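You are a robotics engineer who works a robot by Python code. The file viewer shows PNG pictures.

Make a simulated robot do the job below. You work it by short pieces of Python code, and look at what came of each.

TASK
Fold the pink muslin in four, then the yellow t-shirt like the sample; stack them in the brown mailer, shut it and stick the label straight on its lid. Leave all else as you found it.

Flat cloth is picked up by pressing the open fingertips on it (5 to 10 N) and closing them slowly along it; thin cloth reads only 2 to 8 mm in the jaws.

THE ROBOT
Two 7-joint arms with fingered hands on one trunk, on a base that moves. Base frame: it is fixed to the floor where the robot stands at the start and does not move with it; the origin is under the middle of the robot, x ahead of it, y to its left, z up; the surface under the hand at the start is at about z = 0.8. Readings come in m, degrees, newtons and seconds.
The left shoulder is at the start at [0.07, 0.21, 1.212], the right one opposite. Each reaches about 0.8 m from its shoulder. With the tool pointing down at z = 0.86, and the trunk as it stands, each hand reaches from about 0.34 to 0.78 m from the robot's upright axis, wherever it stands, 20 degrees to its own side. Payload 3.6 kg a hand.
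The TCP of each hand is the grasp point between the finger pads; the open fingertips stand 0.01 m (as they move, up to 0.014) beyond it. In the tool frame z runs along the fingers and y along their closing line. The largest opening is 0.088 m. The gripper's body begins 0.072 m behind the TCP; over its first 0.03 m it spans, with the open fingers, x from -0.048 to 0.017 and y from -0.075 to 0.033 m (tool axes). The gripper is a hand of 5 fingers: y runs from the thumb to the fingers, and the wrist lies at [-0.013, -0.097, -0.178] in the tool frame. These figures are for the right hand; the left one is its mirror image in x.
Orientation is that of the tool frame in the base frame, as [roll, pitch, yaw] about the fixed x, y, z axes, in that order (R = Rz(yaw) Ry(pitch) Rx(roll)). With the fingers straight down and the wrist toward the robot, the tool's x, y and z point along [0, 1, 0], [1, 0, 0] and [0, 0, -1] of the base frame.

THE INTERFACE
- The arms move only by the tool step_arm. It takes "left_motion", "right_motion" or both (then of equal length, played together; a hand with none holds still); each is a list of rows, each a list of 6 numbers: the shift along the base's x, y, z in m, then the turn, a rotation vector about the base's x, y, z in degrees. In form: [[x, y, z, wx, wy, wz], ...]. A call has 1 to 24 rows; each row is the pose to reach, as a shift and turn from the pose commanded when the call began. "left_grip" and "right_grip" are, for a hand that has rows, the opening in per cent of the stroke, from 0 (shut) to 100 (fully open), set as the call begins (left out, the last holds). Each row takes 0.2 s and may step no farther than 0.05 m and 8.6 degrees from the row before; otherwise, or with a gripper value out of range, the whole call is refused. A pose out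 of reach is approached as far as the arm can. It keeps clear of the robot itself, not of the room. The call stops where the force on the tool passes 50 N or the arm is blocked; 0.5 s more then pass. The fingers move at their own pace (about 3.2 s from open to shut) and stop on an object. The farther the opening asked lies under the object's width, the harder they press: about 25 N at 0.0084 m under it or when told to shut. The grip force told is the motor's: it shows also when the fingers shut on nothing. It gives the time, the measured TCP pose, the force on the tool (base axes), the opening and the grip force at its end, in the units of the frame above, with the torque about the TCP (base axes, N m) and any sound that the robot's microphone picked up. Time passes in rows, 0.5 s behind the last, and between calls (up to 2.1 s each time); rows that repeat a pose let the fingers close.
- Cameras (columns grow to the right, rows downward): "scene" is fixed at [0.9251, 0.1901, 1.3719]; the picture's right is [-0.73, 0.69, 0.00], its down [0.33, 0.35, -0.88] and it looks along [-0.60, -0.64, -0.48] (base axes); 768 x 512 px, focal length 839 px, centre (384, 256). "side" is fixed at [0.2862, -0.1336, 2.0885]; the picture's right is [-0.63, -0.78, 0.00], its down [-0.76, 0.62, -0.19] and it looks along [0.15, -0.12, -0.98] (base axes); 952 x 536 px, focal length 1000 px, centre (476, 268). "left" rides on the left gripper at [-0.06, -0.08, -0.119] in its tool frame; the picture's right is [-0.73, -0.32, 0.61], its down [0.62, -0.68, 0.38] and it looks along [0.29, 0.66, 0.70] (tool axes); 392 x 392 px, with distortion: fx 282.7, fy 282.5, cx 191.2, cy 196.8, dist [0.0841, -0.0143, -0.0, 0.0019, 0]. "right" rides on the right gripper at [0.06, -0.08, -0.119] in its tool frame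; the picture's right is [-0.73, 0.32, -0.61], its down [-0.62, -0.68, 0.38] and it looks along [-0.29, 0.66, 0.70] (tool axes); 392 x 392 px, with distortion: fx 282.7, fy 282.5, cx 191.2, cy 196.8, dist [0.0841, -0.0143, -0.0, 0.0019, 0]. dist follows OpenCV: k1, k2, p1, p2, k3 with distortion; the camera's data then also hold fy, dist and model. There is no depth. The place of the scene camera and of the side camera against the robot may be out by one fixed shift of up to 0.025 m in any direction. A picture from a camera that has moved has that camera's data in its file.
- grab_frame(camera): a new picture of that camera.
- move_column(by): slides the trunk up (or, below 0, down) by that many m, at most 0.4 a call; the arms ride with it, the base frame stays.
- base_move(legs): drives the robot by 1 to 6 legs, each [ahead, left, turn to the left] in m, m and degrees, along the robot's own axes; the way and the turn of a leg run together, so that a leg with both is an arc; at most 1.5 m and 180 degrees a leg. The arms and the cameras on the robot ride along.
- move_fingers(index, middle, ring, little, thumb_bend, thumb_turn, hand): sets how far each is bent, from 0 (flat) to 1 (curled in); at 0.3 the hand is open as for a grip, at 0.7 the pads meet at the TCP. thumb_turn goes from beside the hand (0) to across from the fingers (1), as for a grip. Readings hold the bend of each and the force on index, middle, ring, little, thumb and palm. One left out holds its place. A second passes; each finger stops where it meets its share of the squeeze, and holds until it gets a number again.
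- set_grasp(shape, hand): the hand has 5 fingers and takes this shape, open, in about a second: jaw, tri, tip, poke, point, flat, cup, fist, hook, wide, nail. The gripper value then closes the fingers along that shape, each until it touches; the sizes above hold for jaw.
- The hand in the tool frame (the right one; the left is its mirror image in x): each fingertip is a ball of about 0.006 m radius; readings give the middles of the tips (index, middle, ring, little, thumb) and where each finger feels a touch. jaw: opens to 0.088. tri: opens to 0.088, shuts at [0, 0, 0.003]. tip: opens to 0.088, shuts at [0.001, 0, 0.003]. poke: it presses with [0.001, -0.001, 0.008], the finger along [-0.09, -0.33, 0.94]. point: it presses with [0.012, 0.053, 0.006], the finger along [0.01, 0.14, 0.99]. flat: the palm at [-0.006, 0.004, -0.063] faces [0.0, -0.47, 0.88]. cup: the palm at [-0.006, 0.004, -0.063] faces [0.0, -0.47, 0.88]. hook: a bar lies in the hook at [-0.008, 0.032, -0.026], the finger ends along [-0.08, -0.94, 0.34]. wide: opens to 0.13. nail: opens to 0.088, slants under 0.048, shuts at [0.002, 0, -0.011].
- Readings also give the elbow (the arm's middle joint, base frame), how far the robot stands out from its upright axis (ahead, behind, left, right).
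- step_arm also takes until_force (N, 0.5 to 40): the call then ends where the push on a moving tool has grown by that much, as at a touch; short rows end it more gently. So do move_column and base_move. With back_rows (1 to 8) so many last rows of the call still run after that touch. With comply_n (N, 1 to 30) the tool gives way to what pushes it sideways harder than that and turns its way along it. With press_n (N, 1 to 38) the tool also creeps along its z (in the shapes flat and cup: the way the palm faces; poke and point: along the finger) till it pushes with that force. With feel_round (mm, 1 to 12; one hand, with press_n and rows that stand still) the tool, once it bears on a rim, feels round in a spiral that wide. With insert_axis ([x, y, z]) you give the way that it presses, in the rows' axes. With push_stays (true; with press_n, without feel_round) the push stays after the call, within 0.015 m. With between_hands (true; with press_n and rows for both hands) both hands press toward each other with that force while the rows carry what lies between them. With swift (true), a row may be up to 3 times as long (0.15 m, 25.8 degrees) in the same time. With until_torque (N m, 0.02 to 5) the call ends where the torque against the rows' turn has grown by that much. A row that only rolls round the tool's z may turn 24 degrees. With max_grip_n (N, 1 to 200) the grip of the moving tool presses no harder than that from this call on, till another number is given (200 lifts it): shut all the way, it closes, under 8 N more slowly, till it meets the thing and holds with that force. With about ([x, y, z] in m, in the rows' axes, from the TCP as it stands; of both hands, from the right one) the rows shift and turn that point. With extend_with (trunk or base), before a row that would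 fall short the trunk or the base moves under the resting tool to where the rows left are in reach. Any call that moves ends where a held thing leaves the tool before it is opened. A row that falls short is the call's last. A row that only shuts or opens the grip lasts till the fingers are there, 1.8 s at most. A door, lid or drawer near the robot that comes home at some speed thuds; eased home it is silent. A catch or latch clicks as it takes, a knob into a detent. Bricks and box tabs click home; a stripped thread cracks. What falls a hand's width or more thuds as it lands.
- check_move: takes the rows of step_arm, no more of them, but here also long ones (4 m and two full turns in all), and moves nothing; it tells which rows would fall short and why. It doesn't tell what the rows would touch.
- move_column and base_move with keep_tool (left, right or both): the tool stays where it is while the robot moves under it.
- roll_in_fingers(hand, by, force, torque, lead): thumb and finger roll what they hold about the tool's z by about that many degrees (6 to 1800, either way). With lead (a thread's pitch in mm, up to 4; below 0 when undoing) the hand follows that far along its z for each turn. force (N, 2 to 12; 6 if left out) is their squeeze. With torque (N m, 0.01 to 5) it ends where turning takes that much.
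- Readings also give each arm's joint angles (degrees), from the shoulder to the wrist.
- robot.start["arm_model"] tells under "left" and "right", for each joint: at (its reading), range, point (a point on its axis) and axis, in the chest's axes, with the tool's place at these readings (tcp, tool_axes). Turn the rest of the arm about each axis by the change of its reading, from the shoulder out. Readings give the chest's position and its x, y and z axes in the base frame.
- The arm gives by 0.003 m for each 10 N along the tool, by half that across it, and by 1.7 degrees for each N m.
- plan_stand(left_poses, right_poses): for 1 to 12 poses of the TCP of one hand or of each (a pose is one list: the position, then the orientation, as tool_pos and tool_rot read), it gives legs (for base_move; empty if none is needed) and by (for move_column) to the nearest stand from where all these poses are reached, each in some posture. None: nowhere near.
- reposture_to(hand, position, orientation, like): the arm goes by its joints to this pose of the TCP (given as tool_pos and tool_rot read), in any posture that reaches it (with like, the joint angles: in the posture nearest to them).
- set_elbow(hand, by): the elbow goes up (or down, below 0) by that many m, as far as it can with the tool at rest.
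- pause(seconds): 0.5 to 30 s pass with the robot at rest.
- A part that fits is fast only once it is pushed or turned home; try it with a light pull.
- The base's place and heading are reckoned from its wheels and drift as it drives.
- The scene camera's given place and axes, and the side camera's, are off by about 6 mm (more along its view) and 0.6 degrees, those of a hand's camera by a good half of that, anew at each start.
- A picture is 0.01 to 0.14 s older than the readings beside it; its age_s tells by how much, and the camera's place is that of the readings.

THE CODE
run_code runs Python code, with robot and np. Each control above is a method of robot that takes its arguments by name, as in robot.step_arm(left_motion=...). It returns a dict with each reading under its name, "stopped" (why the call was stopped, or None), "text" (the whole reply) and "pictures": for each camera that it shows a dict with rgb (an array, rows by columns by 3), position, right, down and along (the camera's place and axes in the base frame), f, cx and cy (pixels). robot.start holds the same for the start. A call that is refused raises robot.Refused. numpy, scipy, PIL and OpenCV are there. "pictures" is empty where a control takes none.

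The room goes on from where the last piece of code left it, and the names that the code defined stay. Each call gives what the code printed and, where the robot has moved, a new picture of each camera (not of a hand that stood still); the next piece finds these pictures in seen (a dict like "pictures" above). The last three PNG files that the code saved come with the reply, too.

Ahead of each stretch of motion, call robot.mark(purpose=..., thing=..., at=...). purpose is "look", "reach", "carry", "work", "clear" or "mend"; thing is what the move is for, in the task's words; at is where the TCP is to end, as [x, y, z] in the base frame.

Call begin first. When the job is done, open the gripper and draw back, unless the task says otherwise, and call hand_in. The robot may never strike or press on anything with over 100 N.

Request:
begin()

```text
The code runs in /workdir/runs/start0.
time: 0.0
left_tool_pos: [0.5606, -0.0397, 1.133]
left_tool_rot: [-179.9, -0.1, 90.1]
left_ft_force: [0.0, 0.0, 0.0]
left_wrist_torque: [0.0, 0.0, 0.0]
left_gripper_width: 0.0877
left_grasp_force: 0.0
left_shape: jaw
left_bend: [0.3, 0.3, 0.3, 0.3, 0.3, 0.97]
left_finger forces: [0.0, 0.0, 0.0, 0.0, 0.0, 0.1]
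left_fingertips: [[-0.0051, 0.0493, 0.0021], [0.0093, 0.0502, 0.0027], [0.0232, 0.0503, 0.0002], [0.0362, 0.0478, -0.0162], [0.0002, -0.0499, 0.0009]]
left_joint angles: [120.2, 10.0, -110.2, 88.9, 83.2, -68.7, 81.4]
left_elbow: [0.34, 0.237, 1.358]
right_tool_pos: [0.324, -0.3772, 0.9886]
right_tool_rot: [-179.9, -0.1, 90.1]
right_ft_force: [0.0, 0.0, 0.0]
right_wrist_torque: [0.0, 0.0, 0.0]
right_gripper_width: 0.0877
right_grasp_force: 0.1
right_shape: jaw
right_bend: [0.3, 0.3, 0.3, 0.3, 0.3, 0.97]
right_finger forces: [0.0, 0.0, 0.0, 0.1, 0.0, 0.0]
right_fingertips: [[0.0051, 0.0481, 0.0019], [-0.0085, 0.0501, 0.0031], [-0.0233, 0.0497, -0.0002], [-0.0364, 0.0477, -0.0159], [0.0, -0.0504, 0.0011]]
right_joint angles: [-38.3, 46.9, 48.1, 144.0, 58.7, -80.9, 17.1]
right_elbow: [-0.035, -0.449, 1.048]
trunk travel left (down, up): [-0.748, 0.192]
robot x, y, heading: [-0.0007, 0.0015, -0.3]
stands out: [0.62, 0.27, 0.3, 0.52]
chest position: [0.0023, -0.0017, 1.212]
chest axes: [[1.0, 0.0, -0.0019], [0.0, 1.0, 0.0014], [0.0019, -0.0014, 1.0]]
at 0 s; pictures: scene, right, left, side
```

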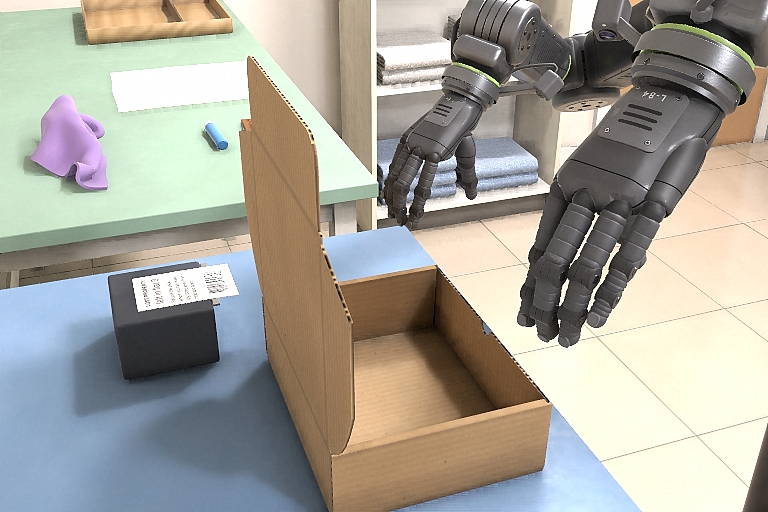

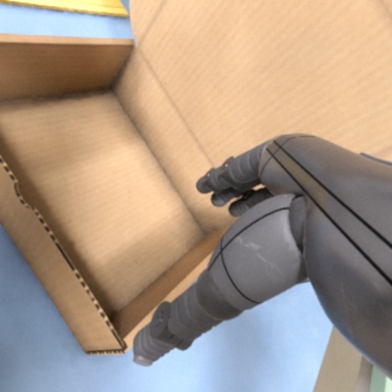

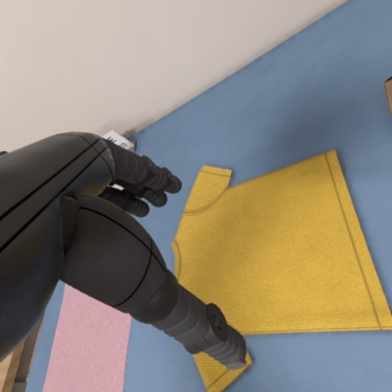

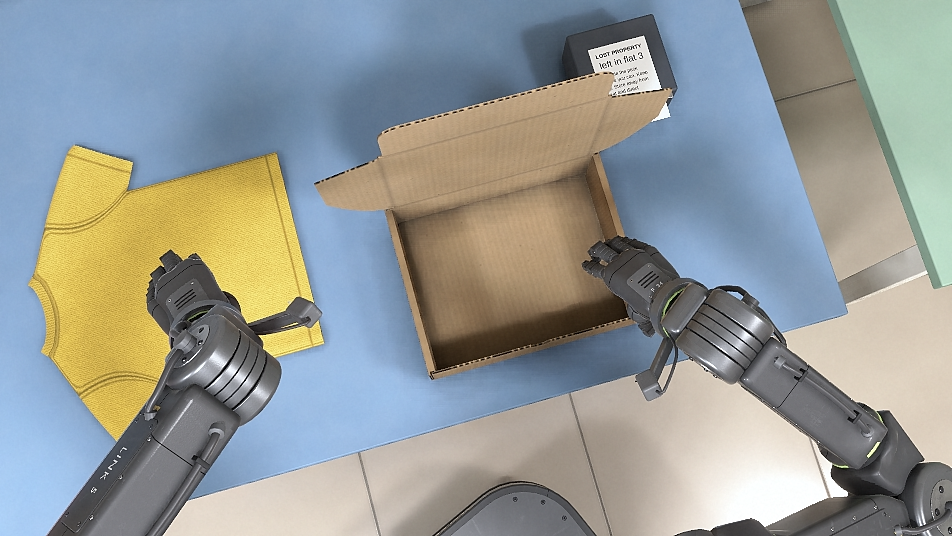

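```python
import numpy as np, cv2, json
from PIL import Image
s=robot.start
print(s.keys())
for k,p in s['pictures'].items():
    print(k,{a:(b if a!='rgb' else b.shape) for a,b in p.items()})
print(s['arm_model'])
print([m for m in dir(robot) if not m.startswith('_')])
def save(name,rgb,scale=1,crop=None):
    im=Image.fromarray(np.asarray(rgb).astype(np.uint8))
    if crop: im=im.crop(crop)
    if scale!=1: im=im.resize((int(im.width*scale),int(im.height*scale)),Image.LANCZOS)
    im.save(name)
save('a.png',s['pictures']['left']['rgb'],3)
save('b.png',s['pictures']['side']['rgb'],2)
save('c.png',s['pictures']['scene']['rgb'],2)
```

```text
dict_keys(['stopped', 'text', 'time', 'left_tool_pos', 'left_tool_rot', 'left_ft_force', 'left_wrist_torque', 'left_gripper_width', 'left_grasp_force', 'left_shape', 'left_bend', 'left_finger forces', 'left_fingertips', 'left_joint angles', 'left_elbow', 'right_tool_pos', 'right_tool_rot', 'right_ft_force', 'right_wrist_torque', 'right_gripper_width', 'right_grasp_force', 'right_shape', 'right_bend', 'right_finger forces', 'right_fingertips', 'right_joint angles', 'right_elbow', 'trunk travel left (down, up)', 'robot x, y, heading', 'stands out', 'chest position', 'chest axes', 'pictures', 'arm_model'])
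scene {'position': array([0.9251, 0.1901, 1.3719]), 'right': array([-0.7277,  0.6859,  0.    ]), 'down': array([ 0.3278,  0.3478, -0.8784]), 'along': array([-0.6025, -0.6392, -0.4779]), 'f': 838.7, 'cx': 384.0, 'cy': 256.0, 'age_s': 0.03, 'rgb': (512, 768, 3)}
right {'position': array([ 0.2451, -0.3177,  1.1097]), 'right': array([ 0.3253, -0.7249,  0.6072]), 'down': array([-0.6805, -0.6253, -0.3821]), 'along': array([ 0.6566, -0.2889, -0.6967]), 'f': 282.7, 'cx': 191.2, 'cy': 196.8, 'fy': 282.5, 'dist': array([ 0.0841, -0.0143, -0.    ,  0.0019,  0.    ]), 'model': 'radial', 'age_s': 0.046, 'rgb': (392, 392, 3)}
left {'position': array([ 0.4819, -0.0992,  1.2528]), 'right': array([-0.3223, -0.7275, -0.6058]), 'down': array([-0.6835,  0.6215, -0.3828]), 'along': array([ 0.6549,  0.2907, -0.6976]), 'f': 282.7, 'cx': 191.2, 'cy': 196.8, 'fy': 282.5, 'dist': array([ 0.0841, -0.0143, -0.    ,  0.0019,  0.    ]), 'model': 'radial', 'age_s': 0.033, 'rgb': (392, 392, 3)}
side {'position': array([ 0.2862, -0.1336,  2.0885]), 'right': array([-0.6296, -0.7769,  0.    ]), 'down': array([-0.7631,  0.6184, -0.1877]), 'along': array([ 0.1458, -0.1182, -0.9822]), 'f': 1000.2, 'cx': 476.0, 'cy': 268.0, 'age_s': 0.03, 'rgb': (536, 952, 3)}
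{'left': {'at': [120.16, 10.04, -110.19, 88.86, 83.21, -68.65, 81.39], 'range': [[-66.0, 170.0], [-23.0, 147.0], [-147.0, 147.0], [2.0, 144.0], [-164.0, 164.0], [-81.0, 81.0], [-172.0, 172.0]], 'point': [[0.0677, 0.1441, 0.0001], [0.0677, 0.212, 0.0], [0.146, 0.2281, 0.0456], [0.3378, 0.2388, 0.1459], [0.3933, 0.1586, 0.1414], [0.4591, -0.0237, 0.101], [0.4923, -0.0238, 0.0571]], 'axis': [[0.0, -1.0, 0.0014], [-0.5041, 0.0012, 0.8637], [-0.8504, -0.1751, -0.4961], [0.4211, 0.3386, -0.8414], [-0.3321, 0.9208, 0.2043], [-0.7883, -0.152, -0.5962], [-0.6033, 0.0008, 0.7975]], 'slides': [False, False, False, False, False, False, False], 'tcp': [0.5563, -0.0366, -0.0766], 'tool_axes': [[-0.0013, 1.0, -0.002], [1.0, 0.0013, 0.0019], [0.0019, -0.0019, -1.0]]}, 'right': {'at': [-38.32, 46.89, 48.12, 144.03, 58.73, -80.85, 17.15], 'range': [[-66.0, 170.0], [-23.0, 147.0], [-147.0, 147.0], [2.0, 144.0], [-164.0, 164.0], [-81.0, 81.0], [-172.0, 172.0]], 'point': [[0.0677, -0.1406, 0.0005], [0.0677, -0.2086, 0.0006], [0.0288, -0.2758, -0.0488], [-0.0369, -0.4476, -0.1634], [0.0552, -0.4448, -0.131], [0.223, -0.3869, -0.0434], [0.2562, -0.3869, -0.0872]], 'axis': [[0.0, -1.0, 0.0014], [-0.7857, 0.0009, 0.6186], [-0.4228, -0.7308, -0.536], [-0.2835, -0.4551, 0.8441], [0.8477, 0.2925, 0.4425], [0.236, -0.9551, 0.1794], [0.6038, -0.0005, -0.7972]], 'slides': [False, False, False, False, False, False, False], 'tcp': [0.3203, -0.3744, -0.221], 'tool_axes': [[-0.001, 1.0, -0.0014], [1.0, 0.001, 0.0024], [0.0024, -0.0014, -1.0]]}}
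['Refused', 'start']
at 0 s; pictures: a.png, b.png, c.png
```

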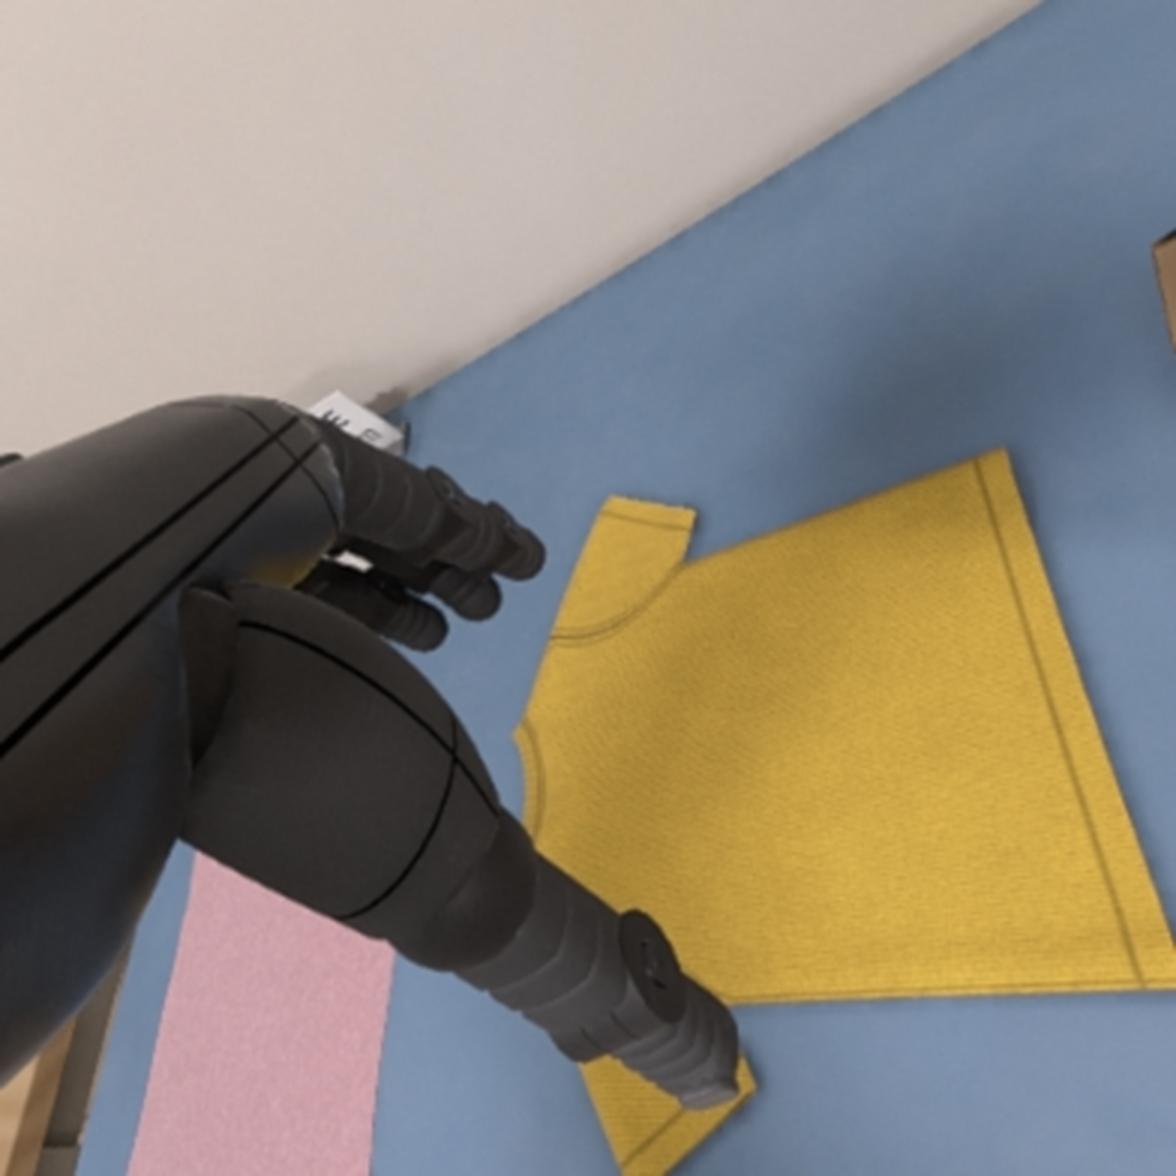

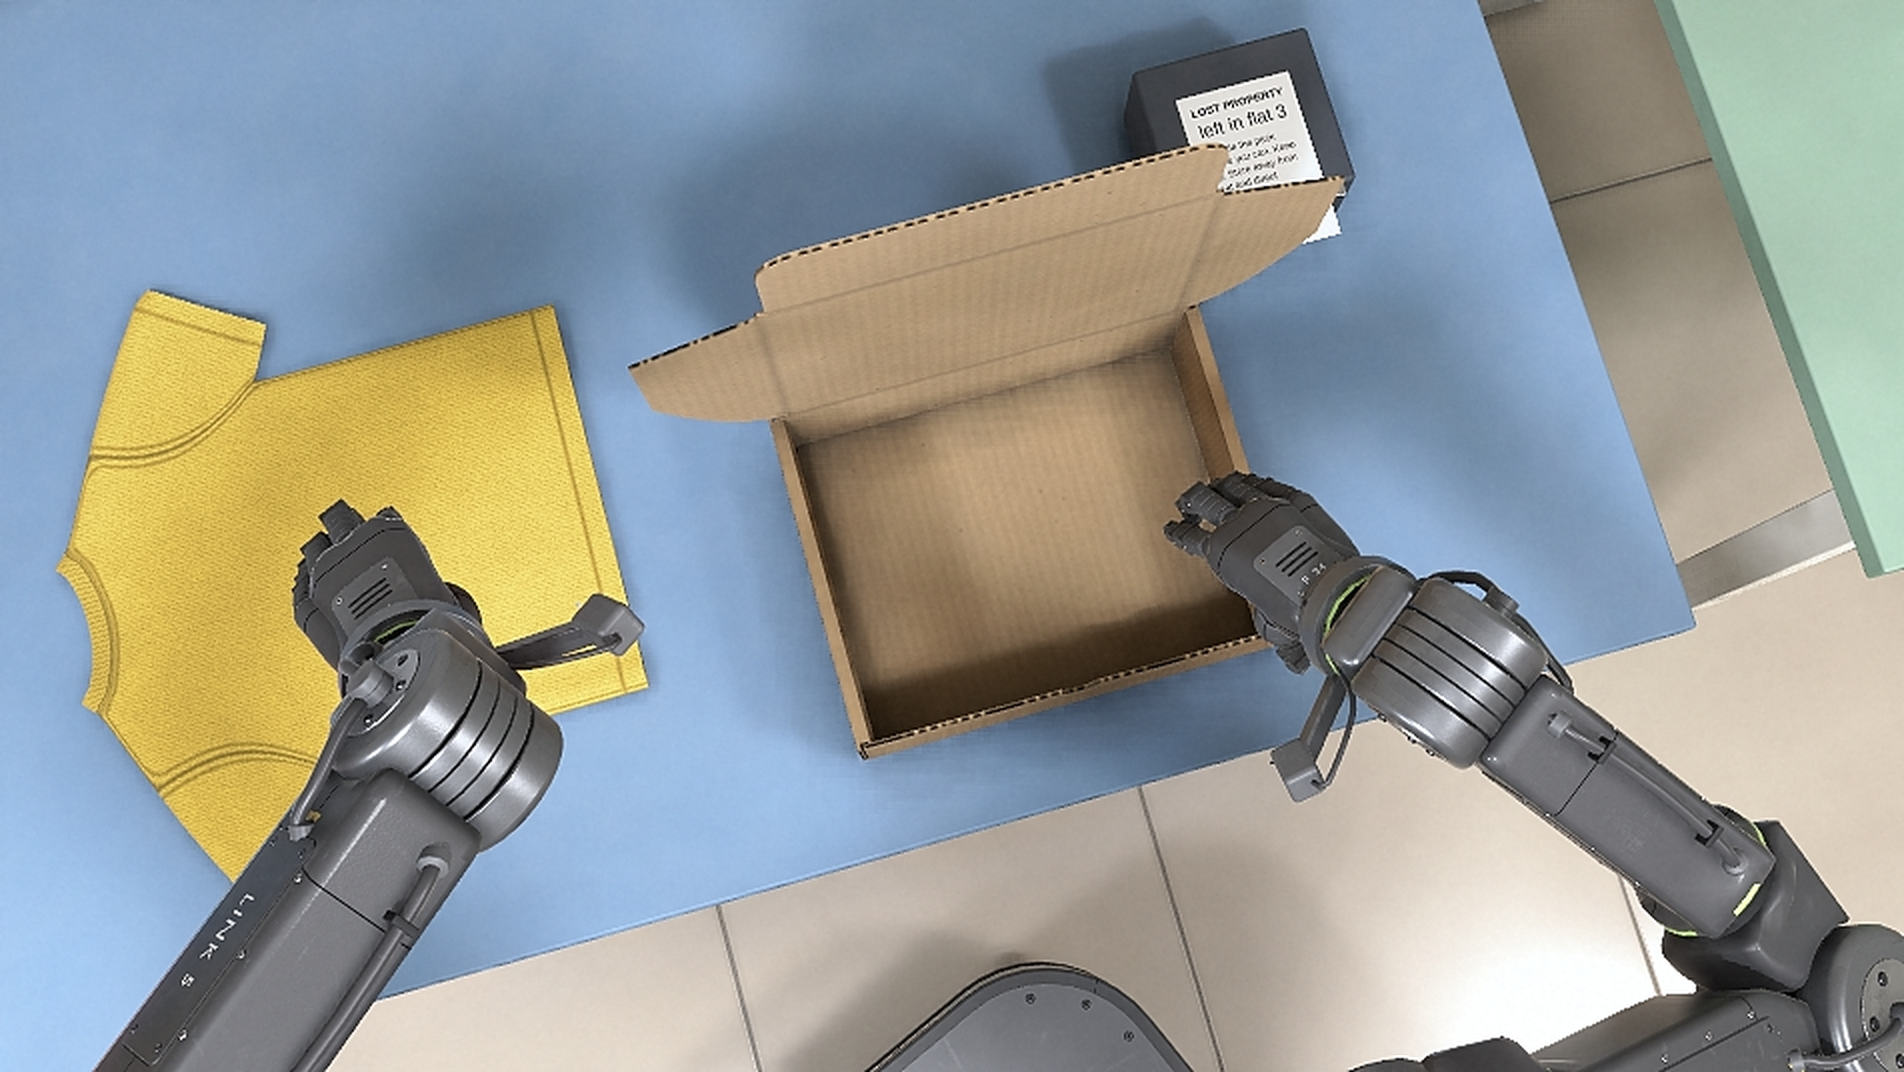

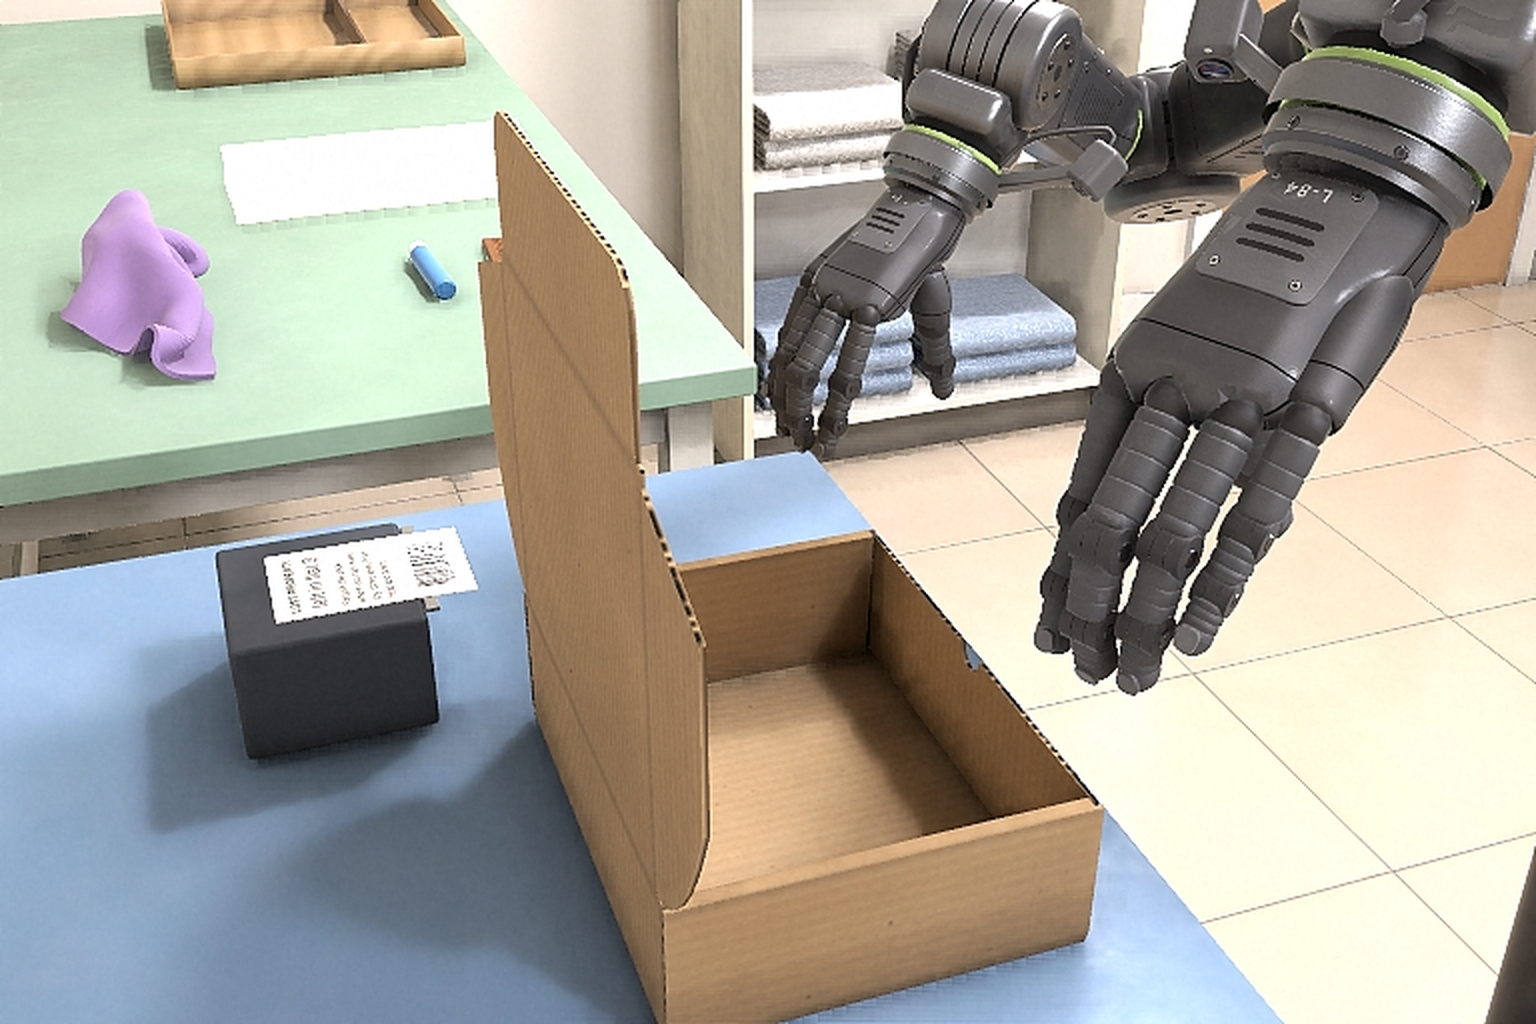

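```python
from scipy.spatial.transform import Rotation as Rot
def ray(p,u,v):
    if 'dist' in p:
        K=np.array([[p['f'],0,p['cx']],[0,p.get('fy',p['f']),p['cy']],[0,0,1.]])
        x,y=cv2.undistortPoints(np.array([[[u,v]]],float),K,np.array(p['dist'],float))[0,0]
    else:
        x=(u-p['cx'])/p['f']; y=(v-p['cy'])/p['f']
    d=np.array(p['along'])+x*np.array(p['right'])+y*np.array(p['down'])
    return np.array(p['position']),d/np.linalg.norm(d)
def onz(p,u,v,z):
    o,d=ray(p,u,v); return o+d*(z-o[2])/d[2]
def proj(p,P):
    P=np.asarray(P,float); q=P-np.array(p['position'])
    X=q@np.array(p['right']);Y=q@np.array(p['down']);Z=q@np.array(p['along'])
    x=X/Z;y=Y/Z
    if 'dist' in p:
        k1,k2,p1,p2,k3=p['dist']; r2=x*x+y*y
        f=1+k1*r2+k2*r2**2+k3*r2**3
        xd=x*f+2*p1*x*y+p2*(r2+2*x*x); yd=y*f+p1*(r2+2*y*y)+2*p2*x*y
        bad=(r2>2.2)
        x=np.where(bad,1e3,xd);y=np.where(bad,1e3,yd)
    u=x*p['f']+p['cx'];v=y*p.get('fy',p['f'])+p['cy']
    u=np.where(Z>0,u,-1e4)
    return np.stack([u,v],-1)
def tri(obs):
    A=np.zeros((3,3));b=np.zeros(3)
    for p,u,v in obs:
        o,d=ray(p,u,v);M=np.eye(3)-np.outer(d,d);A+=M;b+=M@o
    X=np.linalg.solve(A,b)
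    err=[np.linalg.norm(np.cross(X-ray(p,u,v)[0],ray(p,u,v)[1])) for p,u,v in obs]
    return X,err
np.set_printoptions(precision=4,suppress=True)
P0=s['pictures'];sd=P0['side'];sc=P0['scene']
for n,uv in dict(tableedge1=(190,499),tablecorner=(847,313),tableedge3=(740,0),hem1=(277,153),hem2=(324,344),sl1=(75,145),sl2=(133,162),pit=(129,191),neck1=(28,285),neck2=(41,352)).items():
    print(n,onz(sd,*uv,0.8))
print('corner',tri([(sd,847,313),(sc,404,226.5)]))
print('box front left top',tri([(sd,431,373),(sc,549.5,401)]))
print('box back left top',tri([(sd,386,210),(sc,332,455)]))
print('box in back right bot',tri([(sd,587,175),(P0['right'],205,236)]))
print('box in back left bot',tri([(sd,400,222),(P0['right'],112,90)]))
print('hem1',tri([(sd,277,153),(P0['left'],335,149.5)]))
print('sl1',tri([(sd,75,145),(P0['left'],203.5,165.5)]))
print('sl2',tri([(sd,133,162),(P0['left'],232,170)]))
def topview(p,z,c,ang,w,h,res=0.001):
    a=np.radians(ang); f=np.array([np.cos(a),np.sin(a),0]); r=np.array([np.sin(a),-np.cos(a),0])
    U,V=np.meshgrid(np.arange(int(w/res)),np.arange(int(h/res)))
    P=np.array([c[0],c[1],z])+((U*res-w/2)[...,None])*r+((h/2-V*res)[...,None])*f
    uv=proj(p,P).astype(np.float32)
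    return cv2.remap(np.ascontiguousarray(p['rgb']),uv[...,0],uv[...,1],cv2.INTER_CUBIC)
save('a.png',topview(P0['left'],0.8,(0.8,0.2),-25,1.6,1.2,0.0012))
```

```text
tableedge1 [0.4741 0.1764 0.8   ]
tablecorner [ 0.1274 -0.626   0.8   ]
tableedge3 [ 0.5407 -0.8097  0.8   ]
hem1 [ 0.7675 -0.1802  0.8   ]
hem2 [ 0.5235 -0.073   0.8   ]
sl1 [0.9472 0.0239 0.8   ]
sl2 [ 0.8788 -0.0229  0.8   ]
pit [0.8494 0.0045 0.8   ]
neck1 [0.8286 0.1806 0.8   ]
neck2 [0.7452 0.2171 0.8   ]
corner (array([ 0.1254, -0.6204,  0.8048]), [np.float64(0.004450198839842927), np.float64(0.004450198839843069)])
box front left top (array([ 0.3973, -0.153 ,  0.8887]), [np.float64(0.0029082342569852994), np.float64(0.002908234256985319)])
box back left top (array([ 0.5888, -0.2351,  0.8885]), [np.float64(0.0032595375980545454), np.float64(0.003259537598054408)])
box in back right bot (array([ 0.4783, -0.4804,  0.8201]), [np.float64(0.002557247438617856), np.float64(0.0025572474386177375)])
box in back left bot (array([ 0.5892, -0.2531,  0.8048]), [np.float64(0.00422434122789463), np.float64(0.00422434122789449)])
hem1 (array([ 0.7583, -0.1785,  0.8257]), [np.float64(0.0008930286416460134), np.float64(0.0008930286416460042)])
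sl1 (array([0.9369, 0.0216, 0.82  ]), [np.float64(0.00012102720123439714), np.float64(0.00012102720123432725)])
sl2 (array([ 0.8684, -0.0255,  0.8229]), [np.float64(0.0006361095940340154), np.float64(0.0006361095940340223)])
at 0 s; pictures: a.png
```

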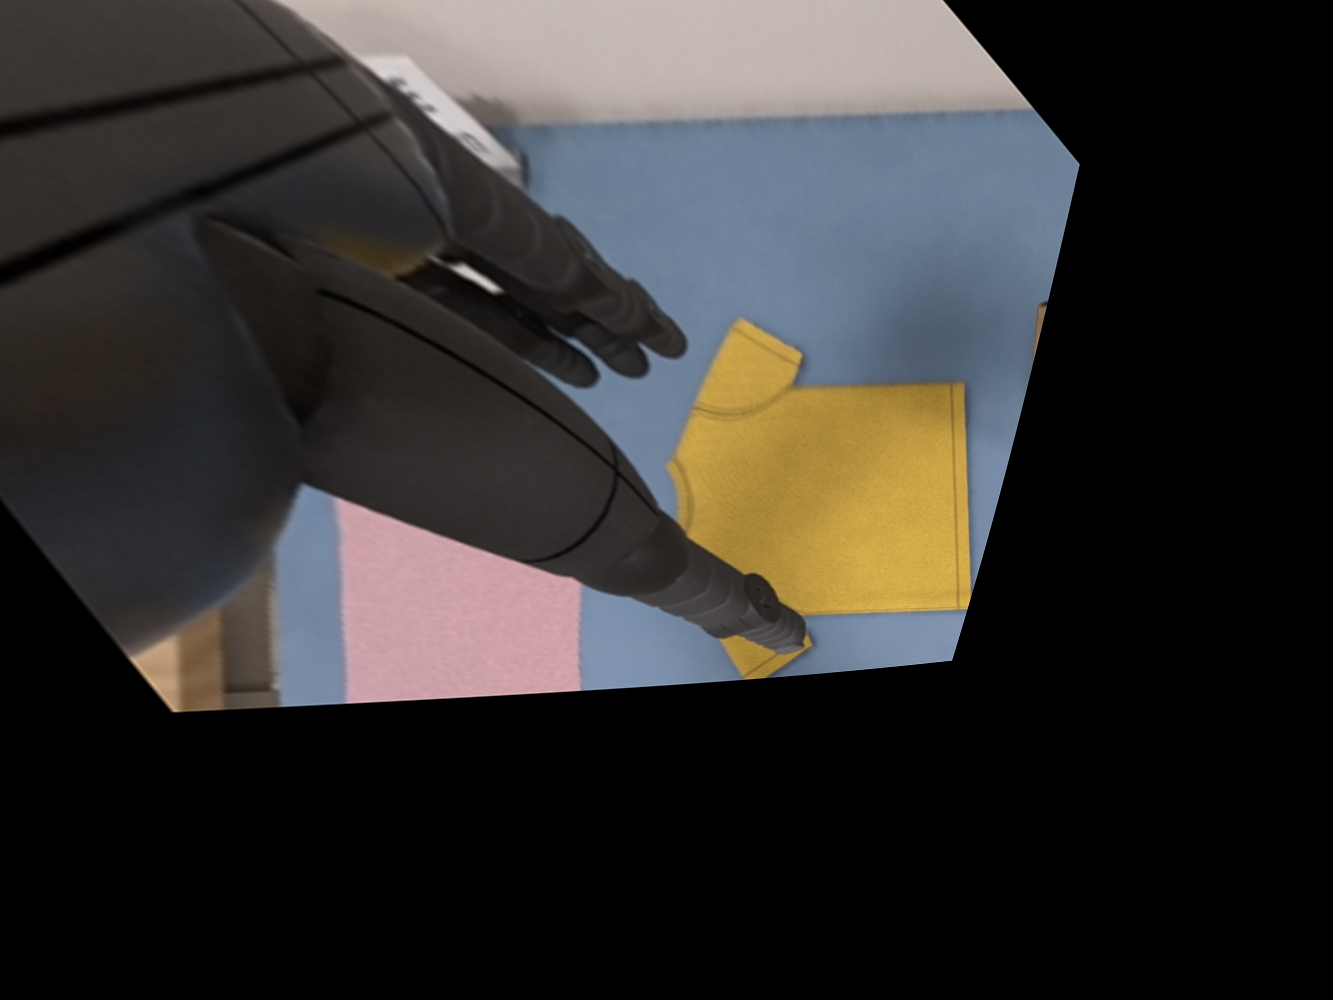

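```python
e1=onz(sd,190,499,0.805);e2=onz(sd,847,313,0.805)
d=e1-e2; A=np.degrees(np.arctan2(d[1],d[0]))-90; print(A)
Fv=np.array([np.cos(np.radians(A)),np.sin(np.radians(A)),0]);Lv=np.array([-Fv[1],Fv[0],0]);Zv=np.array([0,0,1.])
RT=np.stack([Fv,Lv,Zv],1)
def T(P): return np.asarray(P,float)@RT      # base -> table frame (F,L,z)
def B(P): return np.asarray(P,float)@RT.T    # table -> base
print(T(e1),T(e2))
for z in (0.2,0.3,0.4):
    print(z,[onz(sd,u,v,z)[:2] for u,v in ((433,535),(480,495),(515,482),(555,492),(596,535))])
lf=P0['left']
for n,uv in dict(mus_l1=(65,285),mus_l2=(43,391),mus_r1=(131,320),mus_r2=(123,391),tabL1=(43,315),tabL2=(26,391),wood1=(25,340),wood2=(12,391),back1=(140,131),back2=(347,0),sign=(135,148)).items():
    print(n,T(onz(lf,*uv,0.81)))
for k in ('left','right'): print(k,T(s[k+'_tool_pos']))
```

```text
-23.368631485919536
[0.3651 0.3486 0.805 ] [ 0.3651 -0.5221  0.805 ]
0.2 [array([0.2298, 0.0133]), array([ 0.2311, -0.0985]), array([ 0.2086, -0.1635]), array([ 0.1482, -0.2093]), array([ 0.0421, -0.2184])]
0.3 [array([0.2328, 0.0055]), array([ 0.234 , -0.1004]), array([ 0.2127, -0.1619]), array([ 0.1555, -0.2053]), array([ 0.055 , -0.2139])]
0.4 [array([ 0.2358, -0.0023]), array([ 0.2369, -0.1022]), array([ 0.2168, -0.1603]), array([ 0.1628, -0.2013]), array([ 0.0679, -0.2094])]
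mus_l1 [0.6605 0.8789 0.81  ]
mus_l2 [0.4245 0.8701 0.81  ]
mus_r1 [0.5497 0.5954 0.81  ]
mus_r2 [0.4316 0.5981 0.81  ]
tabL1 [0.5915 0.9567 0.81  ]
tabL2 [0.4229 0.9453 0.81  ]
wood1 [0.5342 1.0189 0.81  ]
wood2 [0.4215 1.0134 0.81  ]
back1 [1.0924 0.6321 0.81  ]
back2 [1.0986 0.05   0.81  ]
sign [1.0332 0.6473 0.81  ]
left [0.5304 0.1859 1.133 ]
right [ 0.447  -0.2177  0.9886]
at 0 s; pictures: none, as the robot has not moved
```

```python
def leg_to(cur,tgt):
    # cur,tgt: x,y,heading in the base frame -> one arc leg
    th=np.radians(tgt[2]-cur[2]); D=np.array(tgt[:2])-np.array(cur[:2])
    a=-np.radians(cur[2])-th/2
    v=np.array([[np.cos(a),-np.sin(a)],[np.sin(a),np.cos(a)]])@D/np.sinc(th/2/np.pi)
    return [float(v[0]),float(v[1]),float(np.degrees(th))]
tg=B([0.0,0.68,0])
leg=leg_to(s['robot x, y, heading'],[tg[0],tg[1],A]);print(leg)
robot.mark(purpose='reach',thing='pink muslin',at=[float(x) for x in B([0.56,0.64,1.133])])
r=robot.base_move(legs=[leg])
print(r['text'])
```

```text
[0.13789149691921312, 0.6694555448139693, -23.068631485919536]
time: 3.6
left_tool_pos: [0.7586, 0.359, 1.1327]
left_tool_rot: [-179.8, 0.0, 67.4]
left_ft_force: [-0.4, -0.3, 0.6]
left_wrist_torque: [0.07, -0.01, 0.04]
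left_gripper_width: 0.0877
left_grasp_force: 0.0
left_shape: jaw
left_bend: [0.3, 0.3, 0.3, 0.3, 0.3, 0.97]
left_finger forces: [0.0, 0.1, 0.1, 0.0, 0.0, 0.0]
left_fingertips: [[-0.0051, 0.0493, 0.0021], [0.0093, 0.0502, 0.0027], [0.0232, 0.0503, 0.0002], [0.0362, 0.0478, -0.0162], [0.0002, -0.0499, 0.0009]]
left_joint angles: [120.2, 10.0, -110.2, 88.8, 83.3, -68.7, 81.3]
left_elbow: [0.661, 0.697, 1.358]
right_tool_pos: [0.4099, 0.1386, 0.9893]
right_tool_rot: [-179.8, 0.0, 67.3]
right_ft_force: [0.0, -0.1, 0.7]
right_wrist_torque: [0.02, 0.03, 0.02]
right_gripper_width: 0.0877
right_grasp_force: 0.0
right_shape: jaw
right_bend: [0.3, 0.3, 0.3, 0.3, 0.3, 0.97]
right_finger forces: [0.0, 0.0, 0.0, 0.0, 0.0, 0.0]
right_fingertips: [[0.0051, 0.0481, 0.0019], [-0.0085, 0.0501, 0.0031], [-0.0233, 0.0497, -0.0002], [-0.0364, 0.0477, -0.0159], [0.0, -0.0504, 0.0011]]
right_joint angles: [-38.4, 46.8, 48.3, 143.9, 58.9, -80.9, 17.0]
right_elbow: [0.05, 0.21, 1.048]
trunk travel left (down, up): [-0.748, 0.192]
robot x, y, heading: [0.253, 0.6092, -22.6]
stands out: [0.62, 0.27, 0.3, 0.52]
chest position: [0.2589, 0.61, 1.212]
chest axes: [[0.9225, -0.3861, -0.0027], [0.3861, 0.9225, -0.0011], [0.0029, 0.0, 1.0]]
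at 4 s; pictures: scene, right, left, side
```

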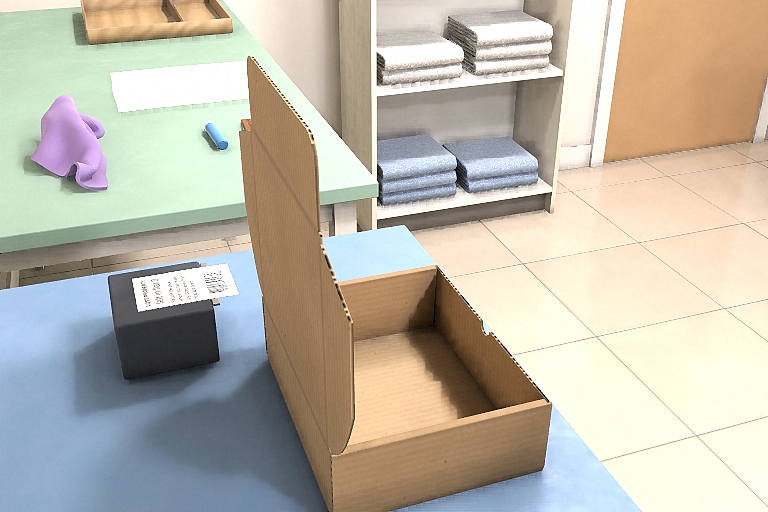

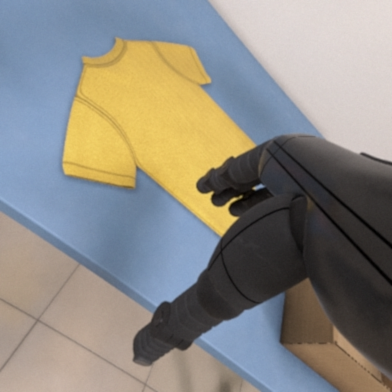

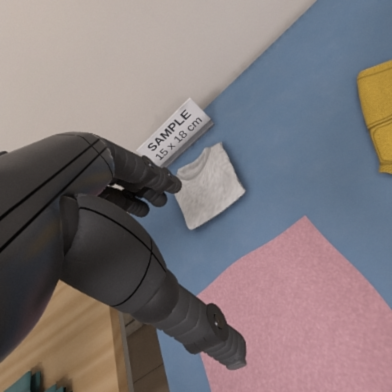

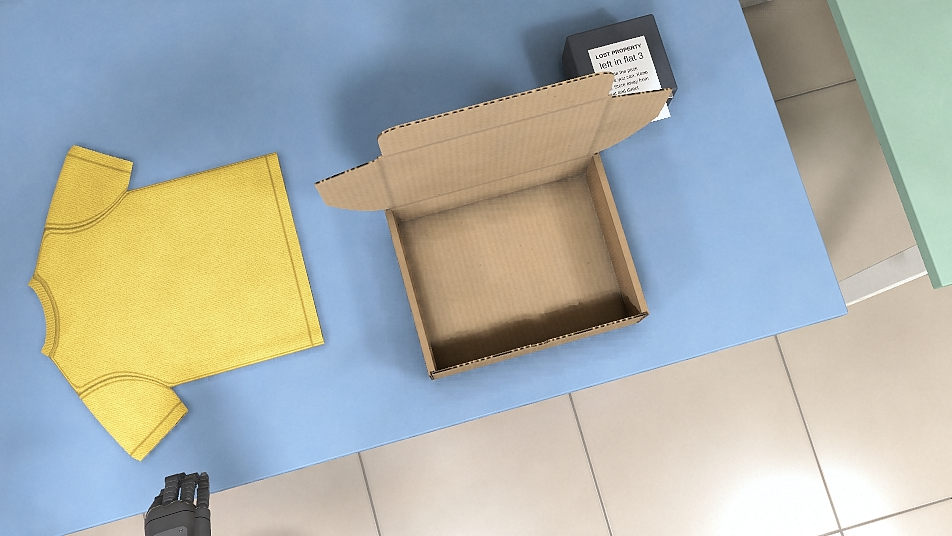

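```python
P1=dict(seen)
from PIL import ImageDraw
def tv(p,z,F0,F1,L0,L1,res=0.001,grid=0.05,name=None):
    # top view in table frame, up = F, left = L
    U,V=np.meshgrid(np.arange(int((L1-L0)/res)),np.arange(int((F1-F0)/res)))
    P=B(np.stack([F1-V*res,L1-U*res,np.full(U.shape,z)],-1))
    uv=proj(p,P).astype(np.float32)
    im=Image.fromarray(cv2.remap(np.ascontiguousarray(p['rgb']),uv[...,0],uv[...,1],cv2.INTER_CUBIC))
    if grid:
        d=ImageDraw.Draw(im,'RGBA')
        for f in np.arange(np.ceil(F0/grid)*grid,F1,grid):
            y=(F1-f)/res; d.line([(0,y),(im.width,y)],fill=(255,255,255,70)); d.text((2,y),'%.2f'%f,fill=(255,0,0,255))
        for l in np.arange(np.ceil(L0/grid)*grid,L1,grid):
            x=(L1-l)/res; d.line([(x,0),(x,im.height)],fill=(255,255,255,70)); d.text((x+1,2),'%.2f'%l,fill=(255,0,0,255))
    if name: im.save(name)
    return im
save('a.png',P1['left']['rgb'],8,(130,85,270,245))
tv(P1['left'],0.81,0.35,1.15,0.35,1.15,0.0008,name='b.png')
tv(P1['side'],0.805,0.3,1.0,-0.55,0.6,0.0008,name='c.png')
```

```text
at 4 s; pictures: a.png, b.png, c.png
```

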